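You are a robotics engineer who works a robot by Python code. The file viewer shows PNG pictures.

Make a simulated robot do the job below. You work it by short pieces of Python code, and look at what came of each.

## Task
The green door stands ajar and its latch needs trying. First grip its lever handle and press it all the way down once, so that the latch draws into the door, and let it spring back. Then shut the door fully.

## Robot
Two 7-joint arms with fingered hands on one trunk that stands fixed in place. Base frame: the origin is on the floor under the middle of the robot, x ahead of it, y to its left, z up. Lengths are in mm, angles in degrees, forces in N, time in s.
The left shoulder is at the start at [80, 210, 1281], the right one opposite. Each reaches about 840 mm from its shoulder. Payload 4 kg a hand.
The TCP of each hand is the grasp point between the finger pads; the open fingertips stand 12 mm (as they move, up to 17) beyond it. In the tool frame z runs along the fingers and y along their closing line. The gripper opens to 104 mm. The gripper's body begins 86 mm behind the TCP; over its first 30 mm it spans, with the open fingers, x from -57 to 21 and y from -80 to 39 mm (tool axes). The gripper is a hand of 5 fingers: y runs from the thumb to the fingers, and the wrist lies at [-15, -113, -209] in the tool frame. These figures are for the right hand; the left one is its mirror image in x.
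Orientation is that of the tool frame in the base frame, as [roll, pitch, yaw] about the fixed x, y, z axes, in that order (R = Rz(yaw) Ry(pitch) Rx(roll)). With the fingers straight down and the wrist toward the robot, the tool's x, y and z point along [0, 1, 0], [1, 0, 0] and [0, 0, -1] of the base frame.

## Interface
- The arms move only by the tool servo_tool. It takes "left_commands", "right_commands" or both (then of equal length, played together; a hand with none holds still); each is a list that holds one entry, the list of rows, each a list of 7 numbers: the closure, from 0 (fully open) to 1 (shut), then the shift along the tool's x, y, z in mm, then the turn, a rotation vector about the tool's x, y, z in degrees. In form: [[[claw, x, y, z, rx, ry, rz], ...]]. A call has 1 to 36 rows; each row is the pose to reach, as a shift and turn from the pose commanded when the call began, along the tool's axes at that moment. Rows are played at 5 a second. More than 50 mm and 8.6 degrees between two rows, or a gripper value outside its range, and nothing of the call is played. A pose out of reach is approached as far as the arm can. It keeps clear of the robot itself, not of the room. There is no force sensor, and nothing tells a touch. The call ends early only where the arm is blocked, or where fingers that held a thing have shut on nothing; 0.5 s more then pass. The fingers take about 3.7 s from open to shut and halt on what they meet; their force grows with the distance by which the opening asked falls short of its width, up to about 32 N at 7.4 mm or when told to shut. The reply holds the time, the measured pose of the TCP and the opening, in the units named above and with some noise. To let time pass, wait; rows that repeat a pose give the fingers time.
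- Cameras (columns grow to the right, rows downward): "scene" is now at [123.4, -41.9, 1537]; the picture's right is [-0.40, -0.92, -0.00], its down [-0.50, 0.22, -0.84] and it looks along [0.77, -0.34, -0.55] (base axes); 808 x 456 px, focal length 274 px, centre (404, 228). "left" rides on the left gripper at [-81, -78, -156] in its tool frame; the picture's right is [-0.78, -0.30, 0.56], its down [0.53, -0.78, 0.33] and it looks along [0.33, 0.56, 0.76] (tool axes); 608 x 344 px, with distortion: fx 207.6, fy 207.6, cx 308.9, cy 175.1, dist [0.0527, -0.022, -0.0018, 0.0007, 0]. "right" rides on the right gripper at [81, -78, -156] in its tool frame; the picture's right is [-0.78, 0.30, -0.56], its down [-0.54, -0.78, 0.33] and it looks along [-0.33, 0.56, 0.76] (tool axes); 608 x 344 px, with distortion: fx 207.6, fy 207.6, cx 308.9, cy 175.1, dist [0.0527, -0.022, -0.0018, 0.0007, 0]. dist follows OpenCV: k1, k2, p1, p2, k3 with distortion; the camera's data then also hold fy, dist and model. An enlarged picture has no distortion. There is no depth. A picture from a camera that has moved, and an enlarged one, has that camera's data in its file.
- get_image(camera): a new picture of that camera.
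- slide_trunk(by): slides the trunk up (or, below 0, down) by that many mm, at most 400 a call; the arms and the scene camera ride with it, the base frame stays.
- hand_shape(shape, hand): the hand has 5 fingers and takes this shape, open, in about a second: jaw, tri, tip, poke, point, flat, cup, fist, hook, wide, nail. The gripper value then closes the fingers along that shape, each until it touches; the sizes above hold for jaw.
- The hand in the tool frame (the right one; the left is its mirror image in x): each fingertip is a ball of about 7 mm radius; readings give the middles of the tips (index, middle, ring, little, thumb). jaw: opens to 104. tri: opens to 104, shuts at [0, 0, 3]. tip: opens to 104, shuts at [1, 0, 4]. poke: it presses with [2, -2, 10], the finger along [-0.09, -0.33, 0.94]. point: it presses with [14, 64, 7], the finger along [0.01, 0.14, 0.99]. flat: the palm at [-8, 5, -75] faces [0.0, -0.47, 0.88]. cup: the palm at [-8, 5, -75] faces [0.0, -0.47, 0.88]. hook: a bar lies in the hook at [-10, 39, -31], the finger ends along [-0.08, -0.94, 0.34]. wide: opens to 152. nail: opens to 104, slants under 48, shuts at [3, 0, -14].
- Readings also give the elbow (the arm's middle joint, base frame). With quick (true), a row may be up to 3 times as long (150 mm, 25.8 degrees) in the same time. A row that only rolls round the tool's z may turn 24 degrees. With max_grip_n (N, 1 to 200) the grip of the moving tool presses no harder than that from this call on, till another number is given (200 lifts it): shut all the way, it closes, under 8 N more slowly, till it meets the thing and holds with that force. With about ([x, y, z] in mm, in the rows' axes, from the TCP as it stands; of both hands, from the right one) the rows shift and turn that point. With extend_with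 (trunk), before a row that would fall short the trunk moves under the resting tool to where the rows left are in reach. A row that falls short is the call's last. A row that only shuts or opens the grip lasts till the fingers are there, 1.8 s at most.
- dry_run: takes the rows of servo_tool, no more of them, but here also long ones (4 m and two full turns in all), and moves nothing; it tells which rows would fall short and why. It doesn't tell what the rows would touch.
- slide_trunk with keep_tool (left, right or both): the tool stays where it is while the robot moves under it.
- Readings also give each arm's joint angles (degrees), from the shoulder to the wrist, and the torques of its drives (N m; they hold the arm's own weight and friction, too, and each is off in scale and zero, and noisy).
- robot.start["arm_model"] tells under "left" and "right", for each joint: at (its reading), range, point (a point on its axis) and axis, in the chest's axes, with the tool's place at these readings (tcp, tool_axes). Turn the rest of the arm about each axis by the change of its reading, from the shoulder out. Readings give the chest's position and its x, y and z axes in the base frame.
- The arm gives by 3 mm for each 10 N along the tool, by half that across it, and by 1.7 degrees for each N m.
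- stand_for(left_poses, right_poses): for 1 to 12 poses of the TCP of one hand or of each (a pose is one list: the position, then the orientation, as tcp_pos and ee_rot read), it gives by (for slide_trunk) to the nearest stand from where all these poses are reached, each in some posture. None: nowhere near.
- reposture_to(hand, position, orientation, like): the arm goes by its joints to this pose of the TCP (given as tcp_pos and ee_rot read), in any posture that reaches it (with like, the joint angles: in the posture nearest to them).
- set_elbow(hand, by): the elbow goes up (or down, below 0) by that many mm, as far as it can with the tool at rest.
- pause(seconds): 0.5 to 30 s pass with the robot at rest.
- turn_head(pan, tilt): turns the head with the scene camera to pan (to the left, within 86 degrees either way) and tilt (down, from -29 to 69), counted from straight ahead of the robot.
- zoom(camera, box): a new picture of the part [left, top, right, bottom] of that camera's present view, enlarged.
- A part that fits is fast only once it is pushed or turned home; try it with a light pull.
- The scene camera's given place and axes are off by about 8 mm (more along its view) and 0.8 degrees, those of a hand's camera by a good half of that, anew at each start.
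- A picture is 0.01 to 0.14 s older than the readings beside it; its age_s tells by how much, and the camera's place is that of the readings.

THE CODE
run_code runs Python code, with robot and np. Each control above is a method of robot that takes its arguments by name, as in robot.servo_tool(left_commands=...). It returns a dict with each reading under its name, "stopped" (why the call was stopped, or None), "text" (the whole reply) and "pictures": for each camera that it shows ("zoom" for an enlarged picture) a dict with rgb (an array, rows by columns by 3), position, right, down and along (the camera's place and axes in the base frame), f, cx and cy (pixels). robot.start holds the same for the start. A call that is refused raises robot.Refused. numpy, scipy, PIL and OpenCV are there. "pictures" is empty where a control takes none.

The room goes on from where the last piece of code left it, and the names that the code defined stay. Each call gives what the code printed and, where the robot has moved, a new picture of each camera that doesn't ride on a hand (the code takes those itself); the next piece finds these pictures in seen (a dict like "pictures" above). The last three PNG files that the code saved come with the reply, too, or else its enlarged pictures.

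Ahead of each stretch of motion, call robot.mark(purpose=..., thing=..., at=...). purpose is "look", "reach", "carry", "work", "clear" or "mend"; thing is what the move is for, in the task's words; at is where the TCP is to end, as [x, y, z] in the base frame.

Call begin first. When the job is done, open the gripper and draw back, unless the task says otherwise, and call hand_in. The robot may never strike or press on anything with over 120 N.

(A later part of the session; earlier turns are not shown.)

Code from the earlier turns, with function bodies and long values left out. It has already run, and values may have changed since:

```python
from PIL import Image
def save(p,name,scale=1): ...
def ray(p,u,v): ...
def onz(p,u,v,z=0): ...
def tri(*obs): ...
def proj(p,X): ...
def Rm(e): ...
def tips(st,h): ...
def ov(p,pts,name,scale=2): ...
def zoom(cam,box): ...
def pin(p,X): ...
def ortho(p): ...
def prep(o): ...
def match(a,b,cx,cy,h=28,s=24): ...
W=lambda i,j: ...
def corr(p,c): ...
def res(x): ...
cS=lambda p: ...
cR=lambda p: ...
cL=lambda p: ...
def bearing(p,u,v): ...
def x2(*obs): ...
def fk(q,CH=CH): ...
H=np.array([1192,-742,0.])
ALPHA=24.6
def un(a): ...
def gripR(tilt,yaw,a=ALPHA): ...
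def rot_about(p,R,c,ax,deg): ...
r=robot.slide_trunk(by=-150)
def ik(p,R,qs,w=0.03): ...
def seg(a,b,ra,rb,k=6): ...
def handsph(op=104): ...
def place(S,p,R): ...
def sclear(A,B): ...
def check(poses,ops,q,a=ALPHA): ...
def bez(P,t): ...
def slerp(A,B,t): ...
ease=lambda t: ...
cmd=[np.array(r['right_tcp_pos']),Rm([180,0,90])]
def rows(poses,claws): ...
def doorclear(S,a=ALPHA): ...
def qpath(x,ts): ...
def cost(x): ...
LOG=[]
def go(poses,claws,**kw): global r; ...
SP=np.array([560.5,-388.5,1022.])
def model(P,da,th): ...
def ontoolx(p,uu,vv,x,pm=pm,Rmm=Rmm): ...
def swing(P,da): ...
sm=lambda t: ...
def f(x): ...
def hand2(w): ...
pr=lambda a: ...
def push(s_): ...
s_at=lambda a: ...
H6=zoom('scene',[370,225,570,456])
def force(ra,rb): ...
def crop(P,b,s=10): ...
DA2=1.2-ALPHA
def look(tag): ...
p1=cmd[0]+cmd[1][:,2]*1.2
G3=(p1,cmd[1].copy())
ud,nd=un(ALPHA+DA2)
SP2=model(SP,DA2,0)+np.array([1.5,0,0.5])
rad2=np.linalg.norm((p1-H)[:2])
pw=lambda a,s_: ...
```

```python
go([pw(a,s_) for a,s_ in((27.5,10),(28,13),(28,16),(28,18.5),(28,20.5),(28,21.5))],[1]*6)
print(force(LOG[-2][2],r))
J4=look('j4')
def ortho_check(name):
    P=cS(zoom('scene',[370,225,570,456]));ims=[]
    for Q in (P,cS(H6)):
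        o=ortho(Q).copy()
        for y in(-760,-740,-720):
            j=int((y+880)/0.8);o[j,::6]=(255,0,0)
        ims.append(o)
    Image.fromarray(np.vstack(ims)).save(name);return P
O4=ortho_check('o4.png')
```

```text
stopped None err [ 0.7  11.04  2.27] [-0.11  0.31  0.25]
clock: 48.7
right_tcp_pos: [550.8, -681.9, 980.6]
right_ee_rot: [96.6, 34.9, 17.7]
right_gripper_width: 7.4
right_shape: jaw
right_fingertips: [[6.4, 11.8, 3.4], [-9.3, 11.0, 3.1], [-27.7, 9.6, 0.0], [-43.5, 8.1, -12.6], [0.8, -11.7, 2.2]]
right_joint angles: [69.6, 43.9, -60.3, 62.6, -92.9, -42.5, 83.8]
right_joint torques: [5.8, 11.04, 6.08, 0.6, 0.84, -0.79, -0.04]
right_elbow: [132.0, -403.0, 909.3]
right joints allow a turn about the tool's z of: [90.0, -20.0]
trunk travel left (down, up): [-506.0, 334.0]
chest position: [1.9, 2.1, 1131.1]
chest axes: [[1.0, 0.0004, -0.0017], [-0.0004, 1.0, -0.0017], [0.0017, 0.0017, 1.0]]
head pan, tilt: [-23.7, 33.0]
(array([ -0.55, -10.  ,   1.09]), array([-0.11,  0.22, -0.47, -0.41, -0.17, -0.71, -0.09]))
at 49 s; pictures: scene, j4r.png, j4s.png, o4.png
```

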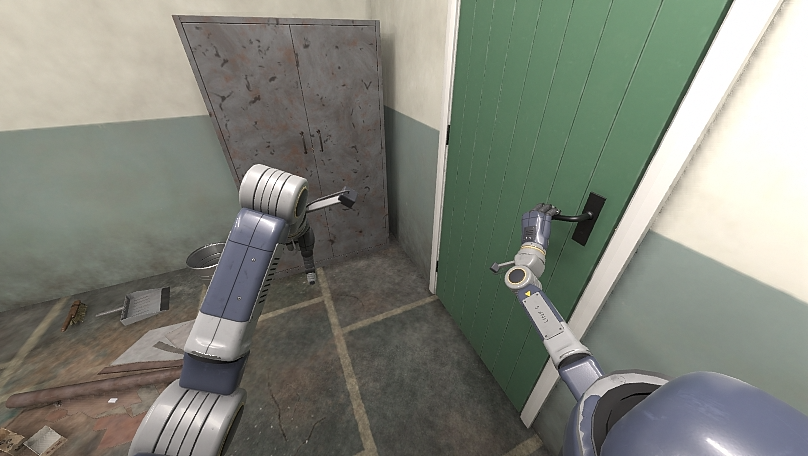

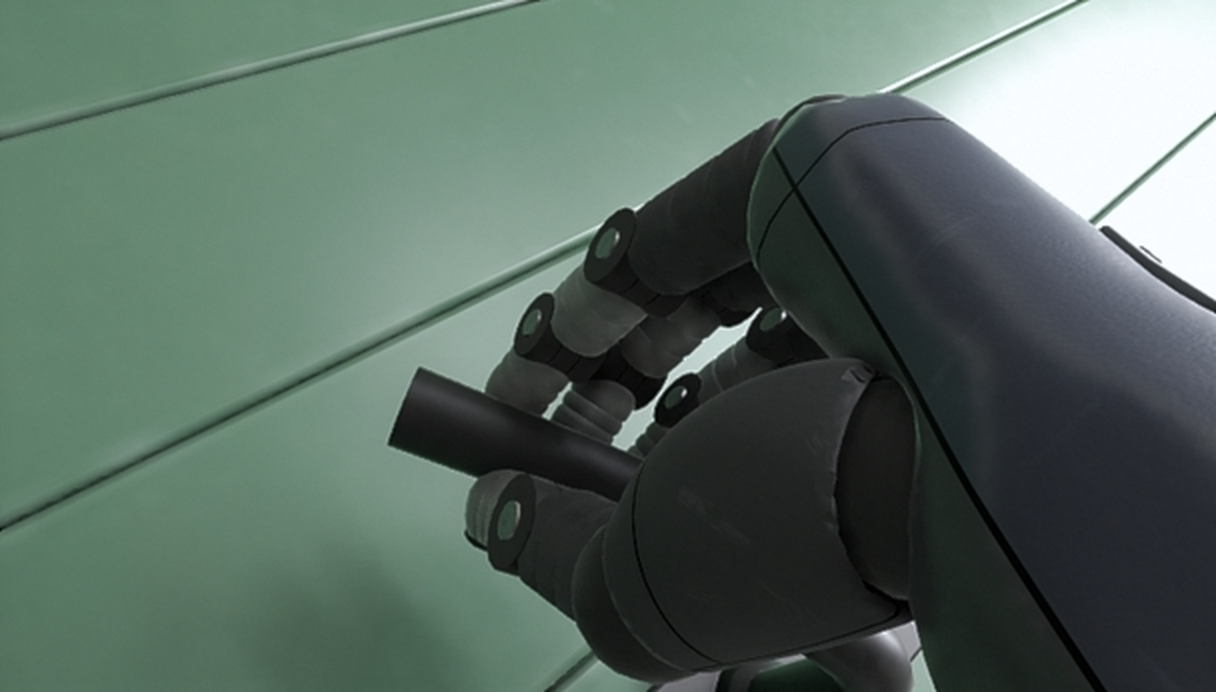

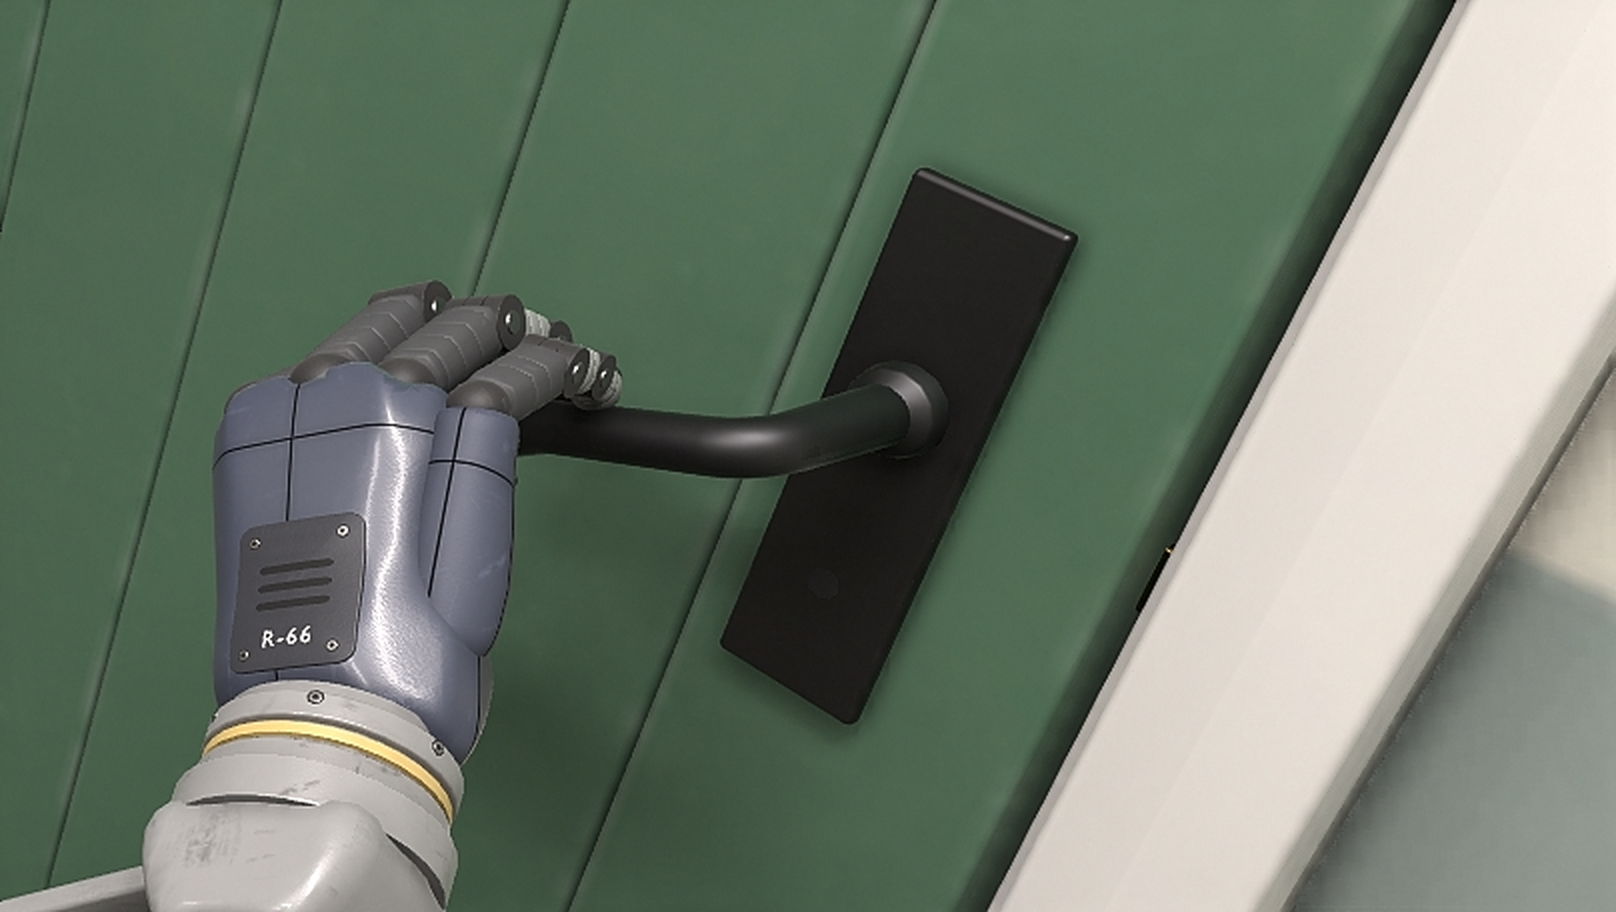

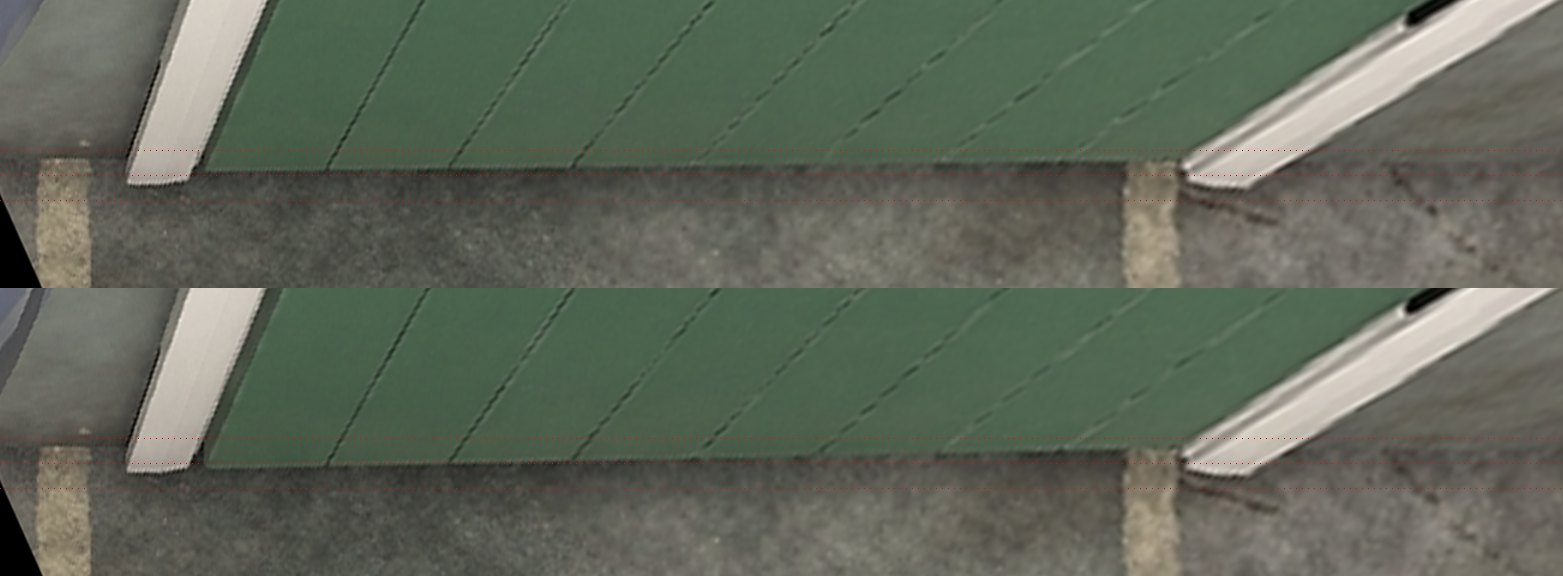

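```python
rfree=LOG[-2][2]
go([pw(a,s_) for a,s_ in((29,22),(30,22.5),(31,23))],[1]*3)
print(force(rfree,r))
J5=look('j5');O5=ortho_check('o5.png')
```

```text
stopped None err [-0.47  5.8   1.63] [-0.19  0.31  0.43]
clock: 49.8
right_tcp_pos: [547.1, -688.7, 975.9]
right_ee_rot: [97.6, 37.8, 18.6]
right_gripper_width: 7.0
right_shape: jaw
right_fingertips: [[6.6, 11.0, 4.1], [-9.5, 10.4, 4.4], [-28.5, 9.1, 1.0], [-42.3, 9.0, -12.1], [0.8, -11.7, 2.2]]
right_joint angles: [71.2, 44.0, -60.3, 63.3, -92.1, -39.5, 81.1]
right_joint torques: [2.58, 9.27, 3.51, 2.34, 0.33, -0.54, -0.01]
right_elbow: [129.0, -406.7, 910.9]
right joints allow a turn about the tool's z of: [100.0, -20.0]
trunk travel left (down, up): [-506.0, 334.0]
chest position: [3.0, 1.0, 1130.8]
chest axes: [[1.0, -0.0003, -0.0022], [0.0003, 1.0, -0.0001], [0.0022, 0.0001, 1.0]]
head pan, tilt: [-23.7, 33.0]
(array([-2.76, -0.84,  0.32]), array([-0.11,  0.13, -0.26, -0.26, -0.09, -0.52, -0.02]))
at 50 s; pictures: scene, j5r.png, j5s.png, o5.png
```

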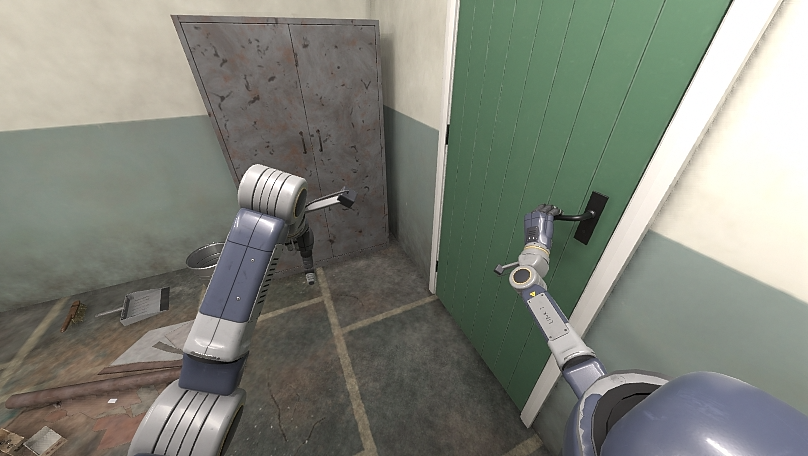

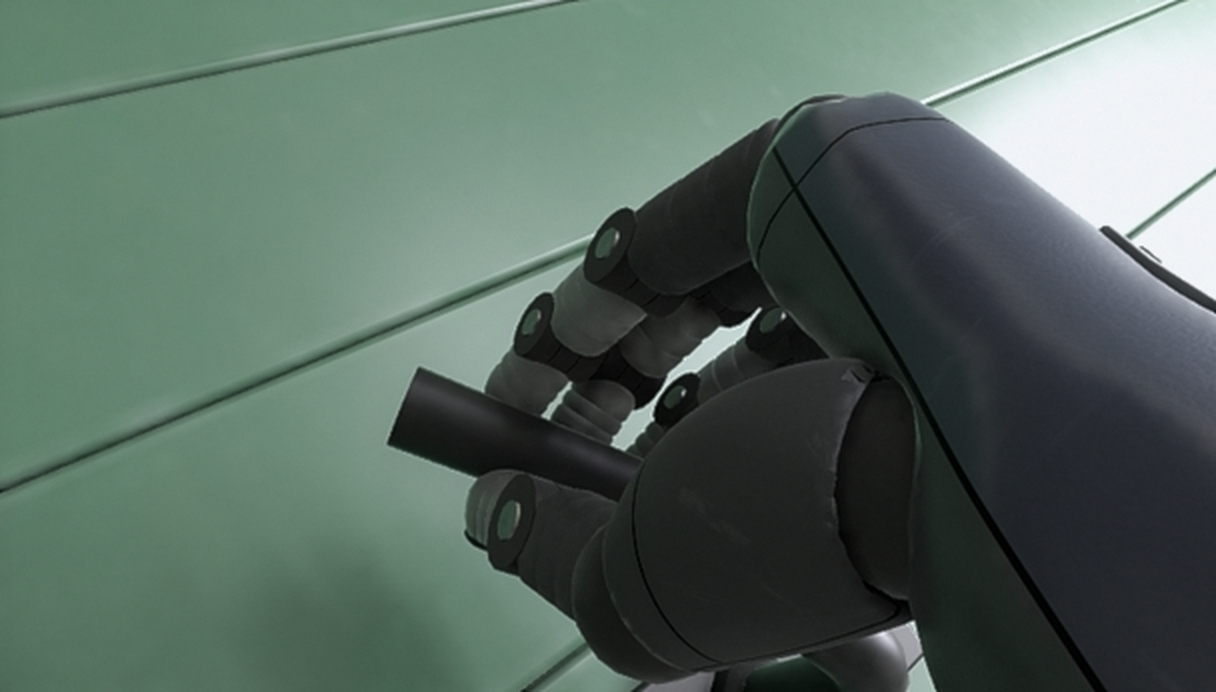

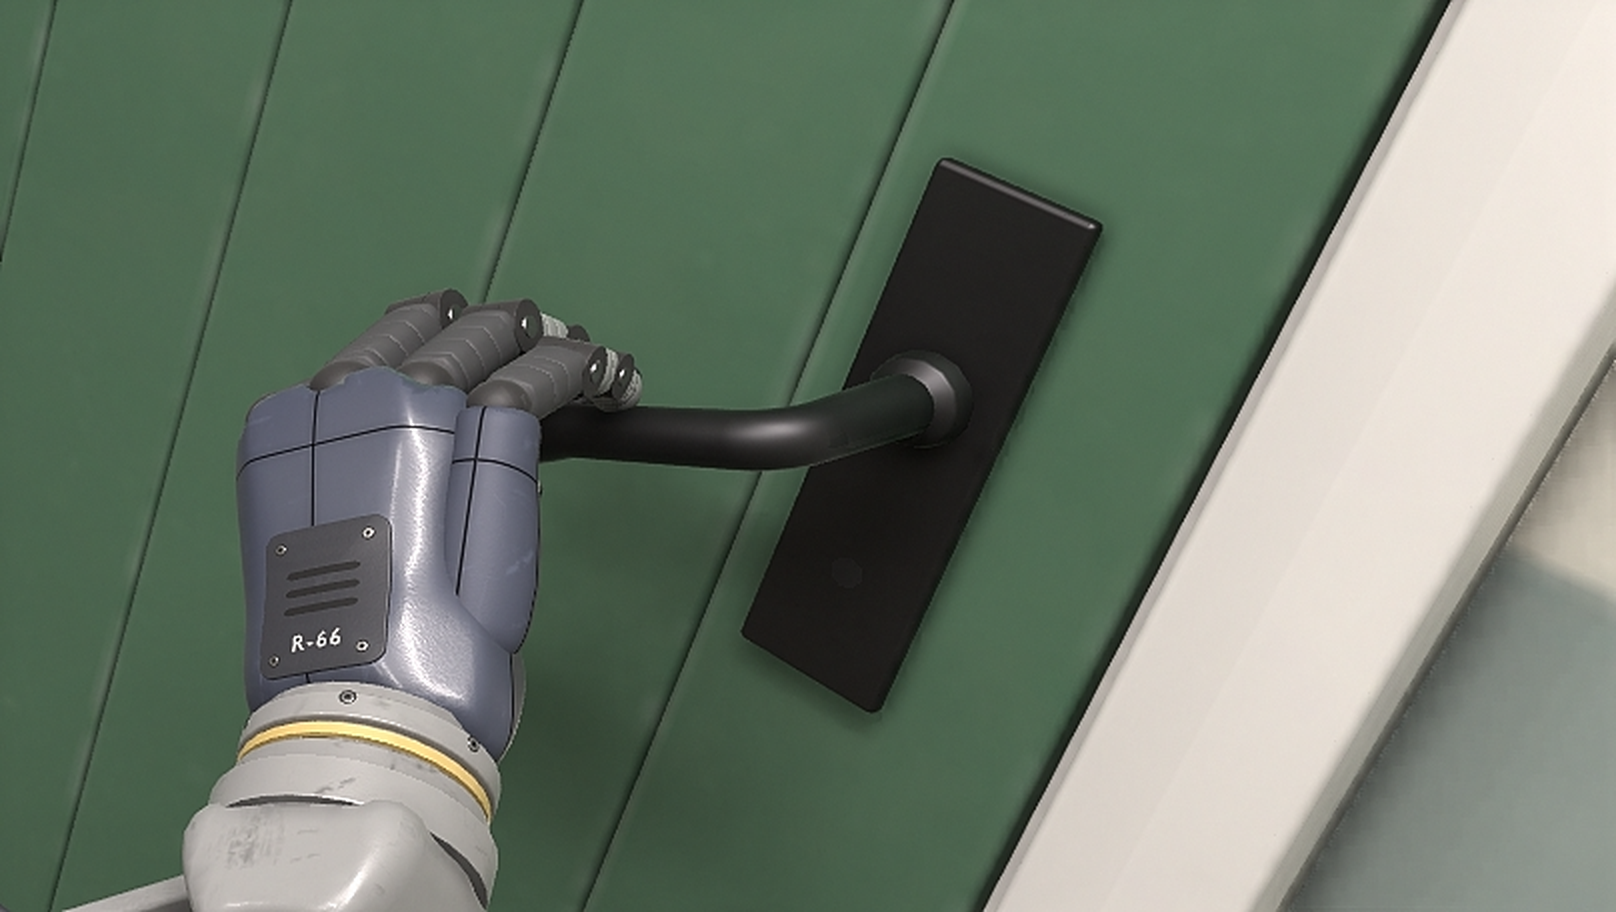

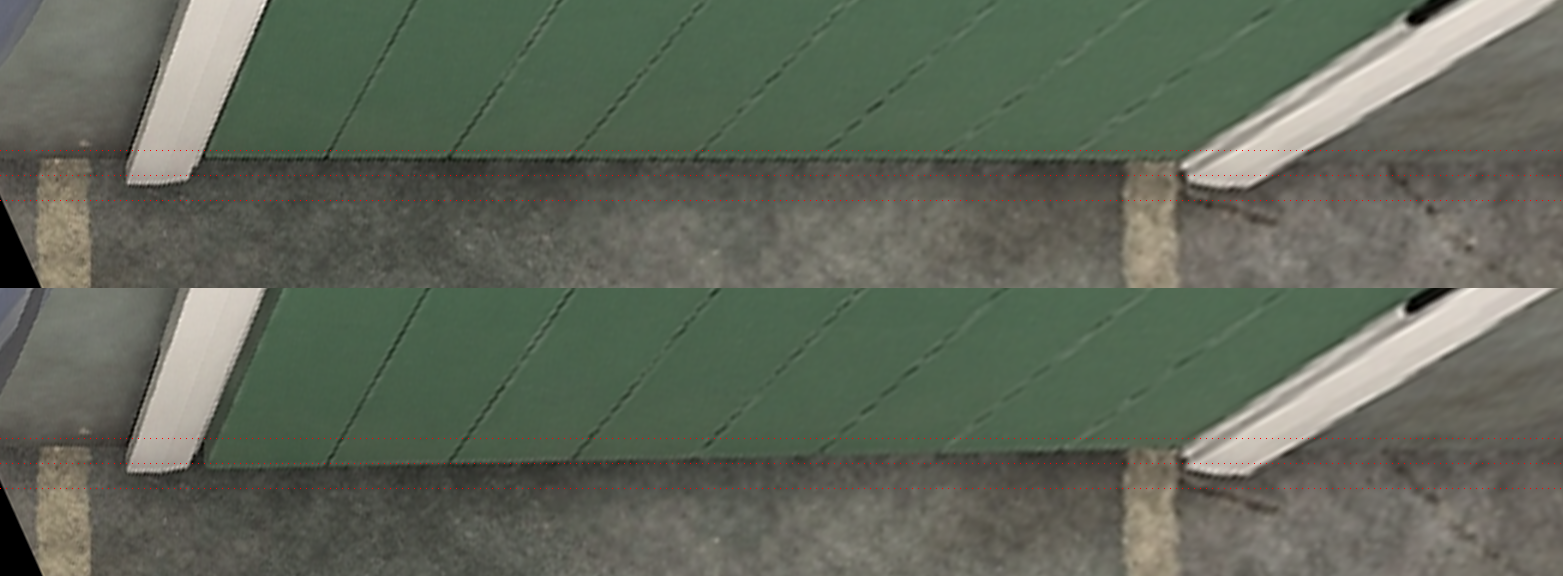

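```python
go([pw(a,s_) for a,s_ in((30.5,25),(28.5,26),(25,26),(20,26),(15,25.5),(10,25),(6,24),(3,23.5),(1,23))],[1]*9)
rf0=LOG[-6][2];print(rf0['right_gripper_width'],force(rf0,r))
J6=look('j6');O6=ortho_check('o6.png')
```

```text
stopped None err [-1.77  3.88  0.76] [-0.16  0.08 -0.01]
clock: 51.9
right_tcp_pos: [559.7, -690.4, 1019.6]
right_ee_rot: [88.9, 8.6, 14.7]
right_gripper_width: 7.0
right_shape: jaw
right_fingertips: [[6.6, 11.0, 4.1], [-9.5, 10.4, 4.4], [-28.5, 9.1, 1.0], [-42.3, 9.0, -12.1], [0.8, -11.7, 2.2]]
right_joint angles: [57.4, 50.8, -57.3, 46.1, -97.4, -64.4, 113.5]
right_joint torques: [1.26, 13.69, 3.07, 2.88, 0.12, 0.39, 0.0]
right_elbow: [186.2, -407.6, 932.2]
right joints allow a turn about the tool's z of: [60.0, -50.0]
trunk travel left (down, up): [-506.0, 334.0]
chest position: [2.6, 0.9, 1130.8]
chest axes: [[1.0, -0.0002, -0.0018], [0.0002, 1.0, 0.0], [0.0018, 0.0, 1.0]]
head pan, tilt: [-23.7, 33.0]
40.4 (array([ 7.43, -9.36, -0.86]), array([ 0.46, -0.16, -0.15,  0.56, -0.12,  0.62, -0.02]))
at 52 s; pictures: scene, j6r.png, j6s.png, o6.png
```

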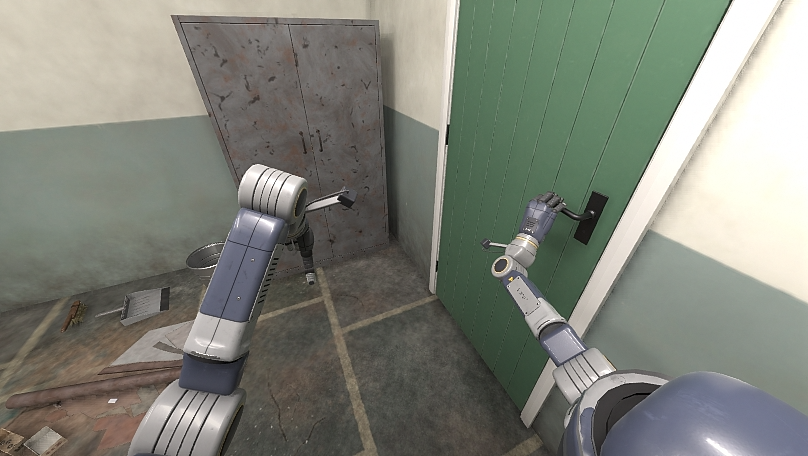

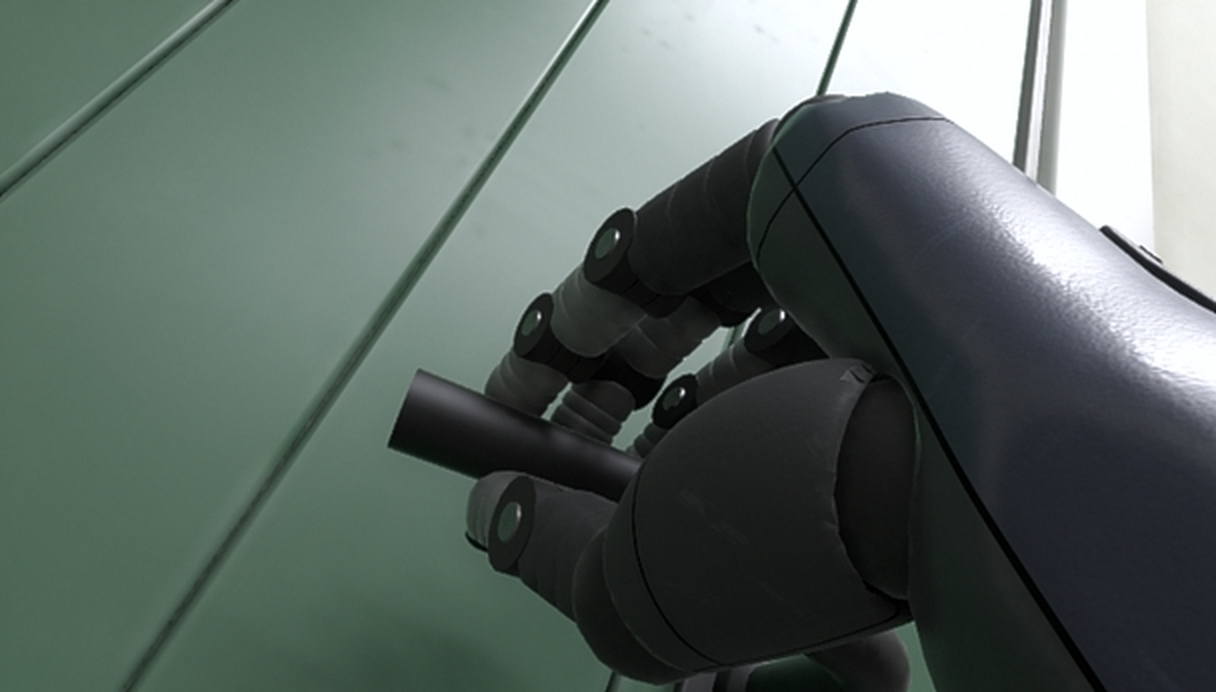

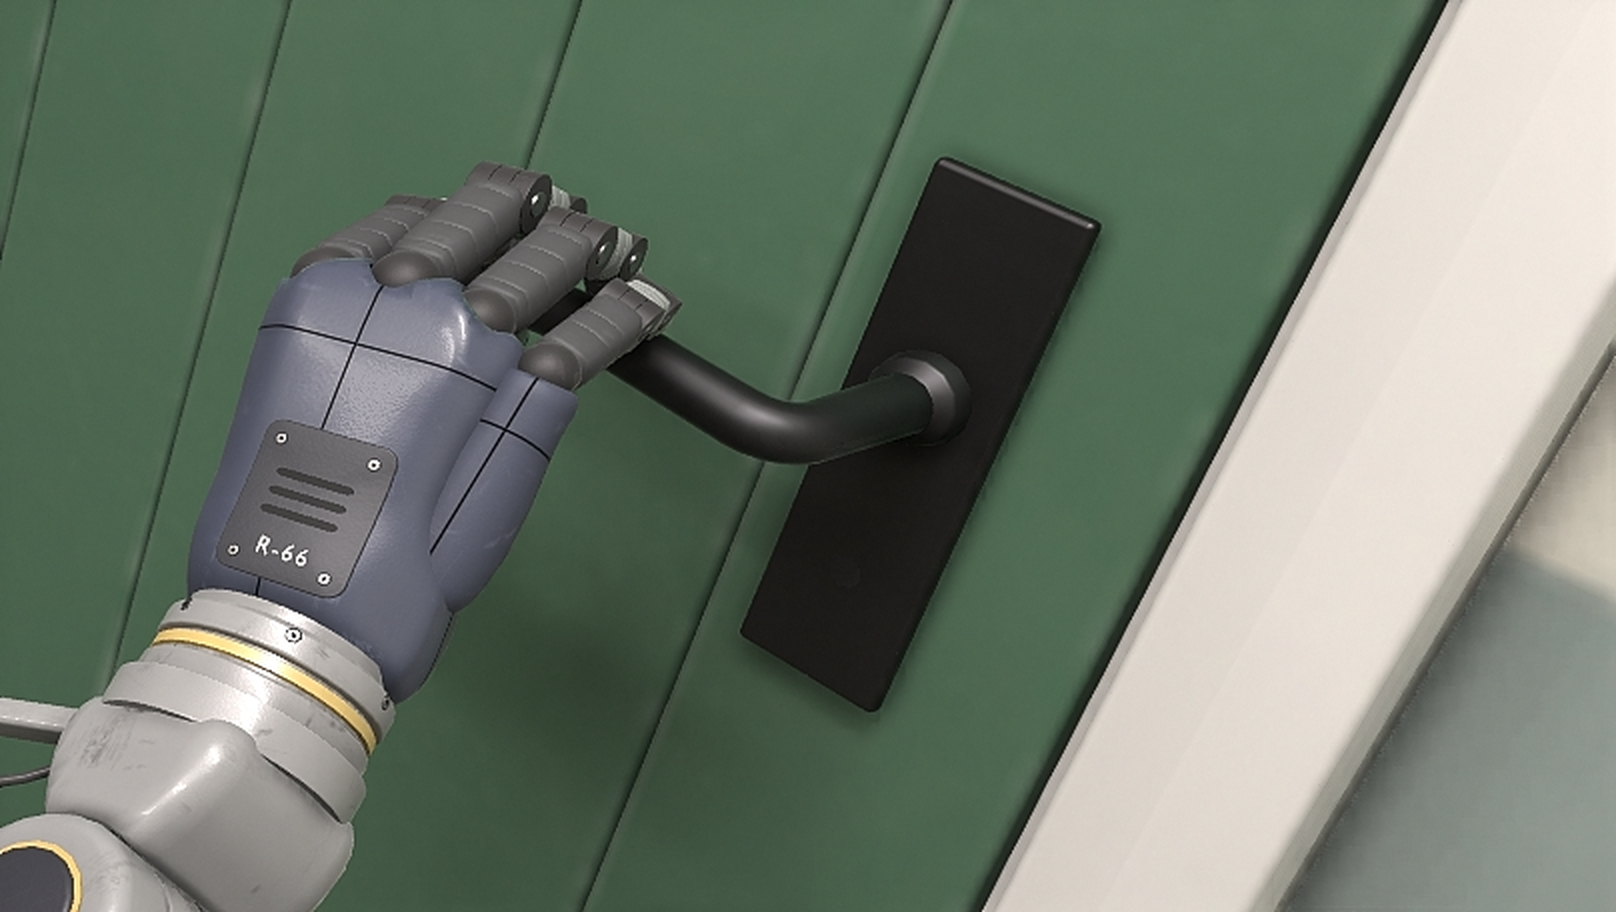

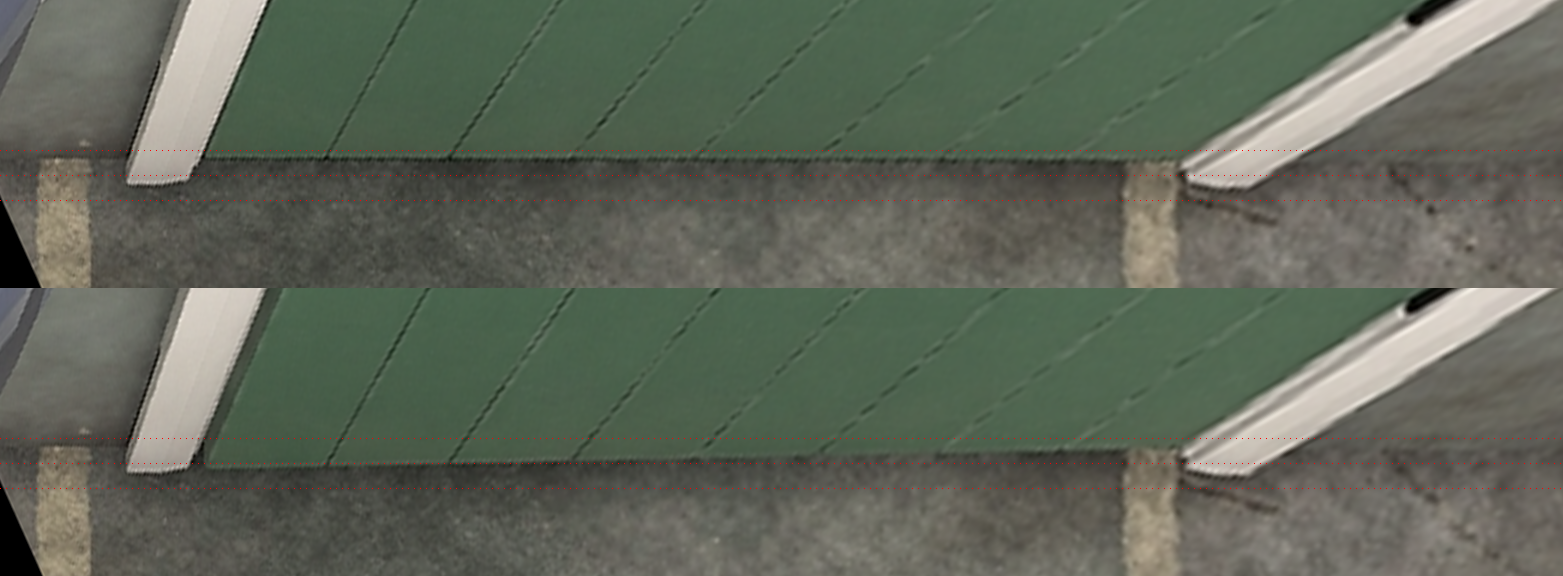

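```python
p0=cmd[0].copy();pe=p0+np.array([-45,175,0.])
fr=[0.003,0.008,0.015]+[0.015+0.985*sm(i/12) for i in range(1,13)]
poses=[(p0+(pe-p0)*t,cmd[1]) for t in fr]
cl=list(np.linspace(0.76,0,len(fr)))
d=robot.dry_run(right_commands=rows(poses,cl))['text'];print(d);assert d.startswith('every row')
robot.mark(purpose='clear',thing='lever handle of the green door',at=[float(v) for v in pe])
go(poses,cl)
J7=zoom('scene',[510,175,650,265]);save(J7,'j7.png',2);O7=ortho_check('o7.png')
J8=robot.get_image(camera='right')['pictures']['right'];save(J8,'j8.png',2)
```

```text
every row is in reach
right fingertips at the last pose, as now bent (base frame): [[525.0, -520.0, 1029.0], [508.0, -524.0, 1030.0], [490.0, -526.0, 1031.0], [473.0, -517.0, 1033.0], [515.0, -521.0, 1006.0]]
stopped None err [-1.97  0.98 -1.34] [0.06 0.03 0.16]
clock: 56.3
right_tcp_pos: [514.5, -518.3, 1017.5]
right_ee_rot: [89.1, 8.5, 14.9]
right_gripper_width: 102.0
right_shape: jaw
right_fingertips: [[5.7, 57.8, 2.9], [-10.1, 59.1, 3.3], [-28.4, 60.0, -0.5], [-43.6, 57.0, -18.8], [-0.2, -59.2, 2.7]]
right_joint angles: [61.6, 29.5, -64.3, 81.1, -101.7, -71.7, 88.1]
right_joint torques: [0.19, 7.65, 1.86, 5.19, -0.96, -0.31, -0.01]
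right_elbow: [132.0, -338.1, 867.3]
right joints allow a turn about the tool's z of: [100.0, -260.0]
trunk travel left (down, up): [-506.0, 334.0]
chest position: [3.8, -1.5, 1130.9]
chest axes: [[1.0, 0.0, -0.0028], [0.0, 1.0, 0.0012], [0.0028, -0.0012, 1.0]]
head pan, tilt: [-23.7, 33.0]
at 56 s; pictures: scene, j7.png, o7.png, j8.png
```

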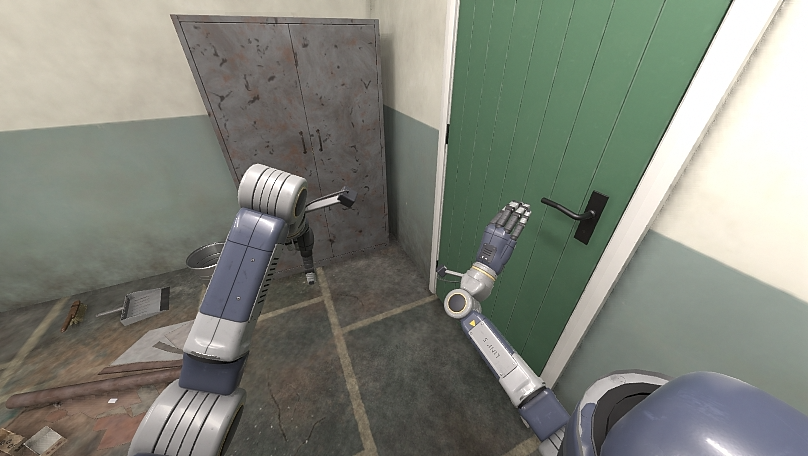

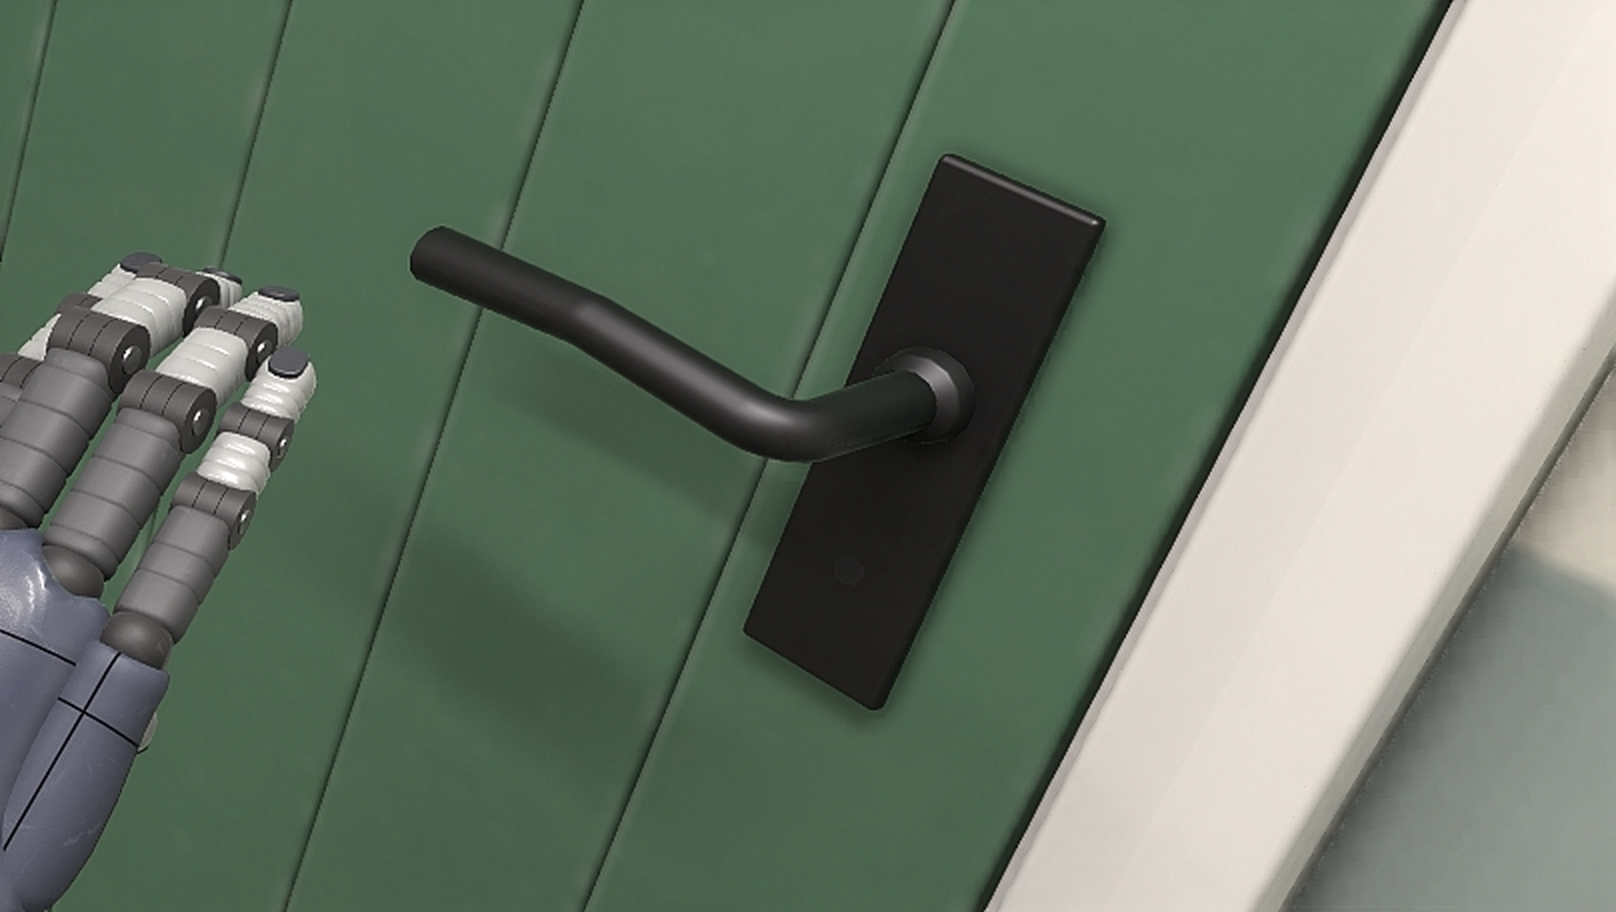

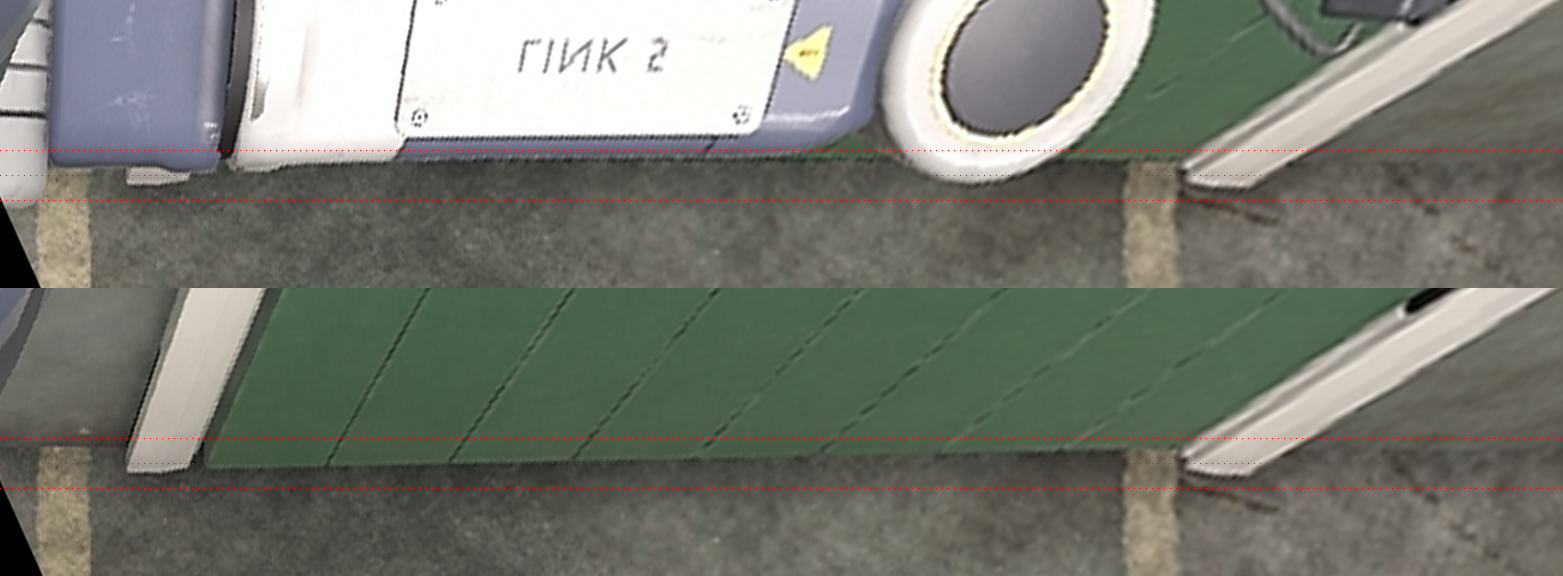

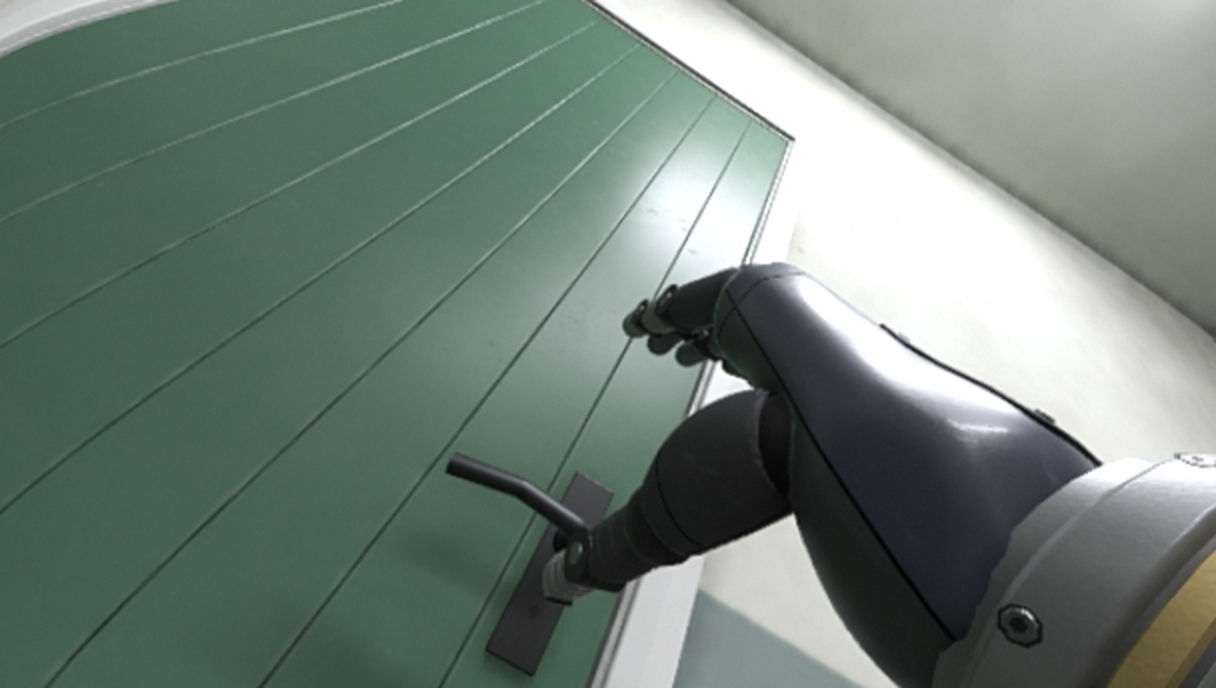

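Request:
hand_in()

```text
Handed in.
```

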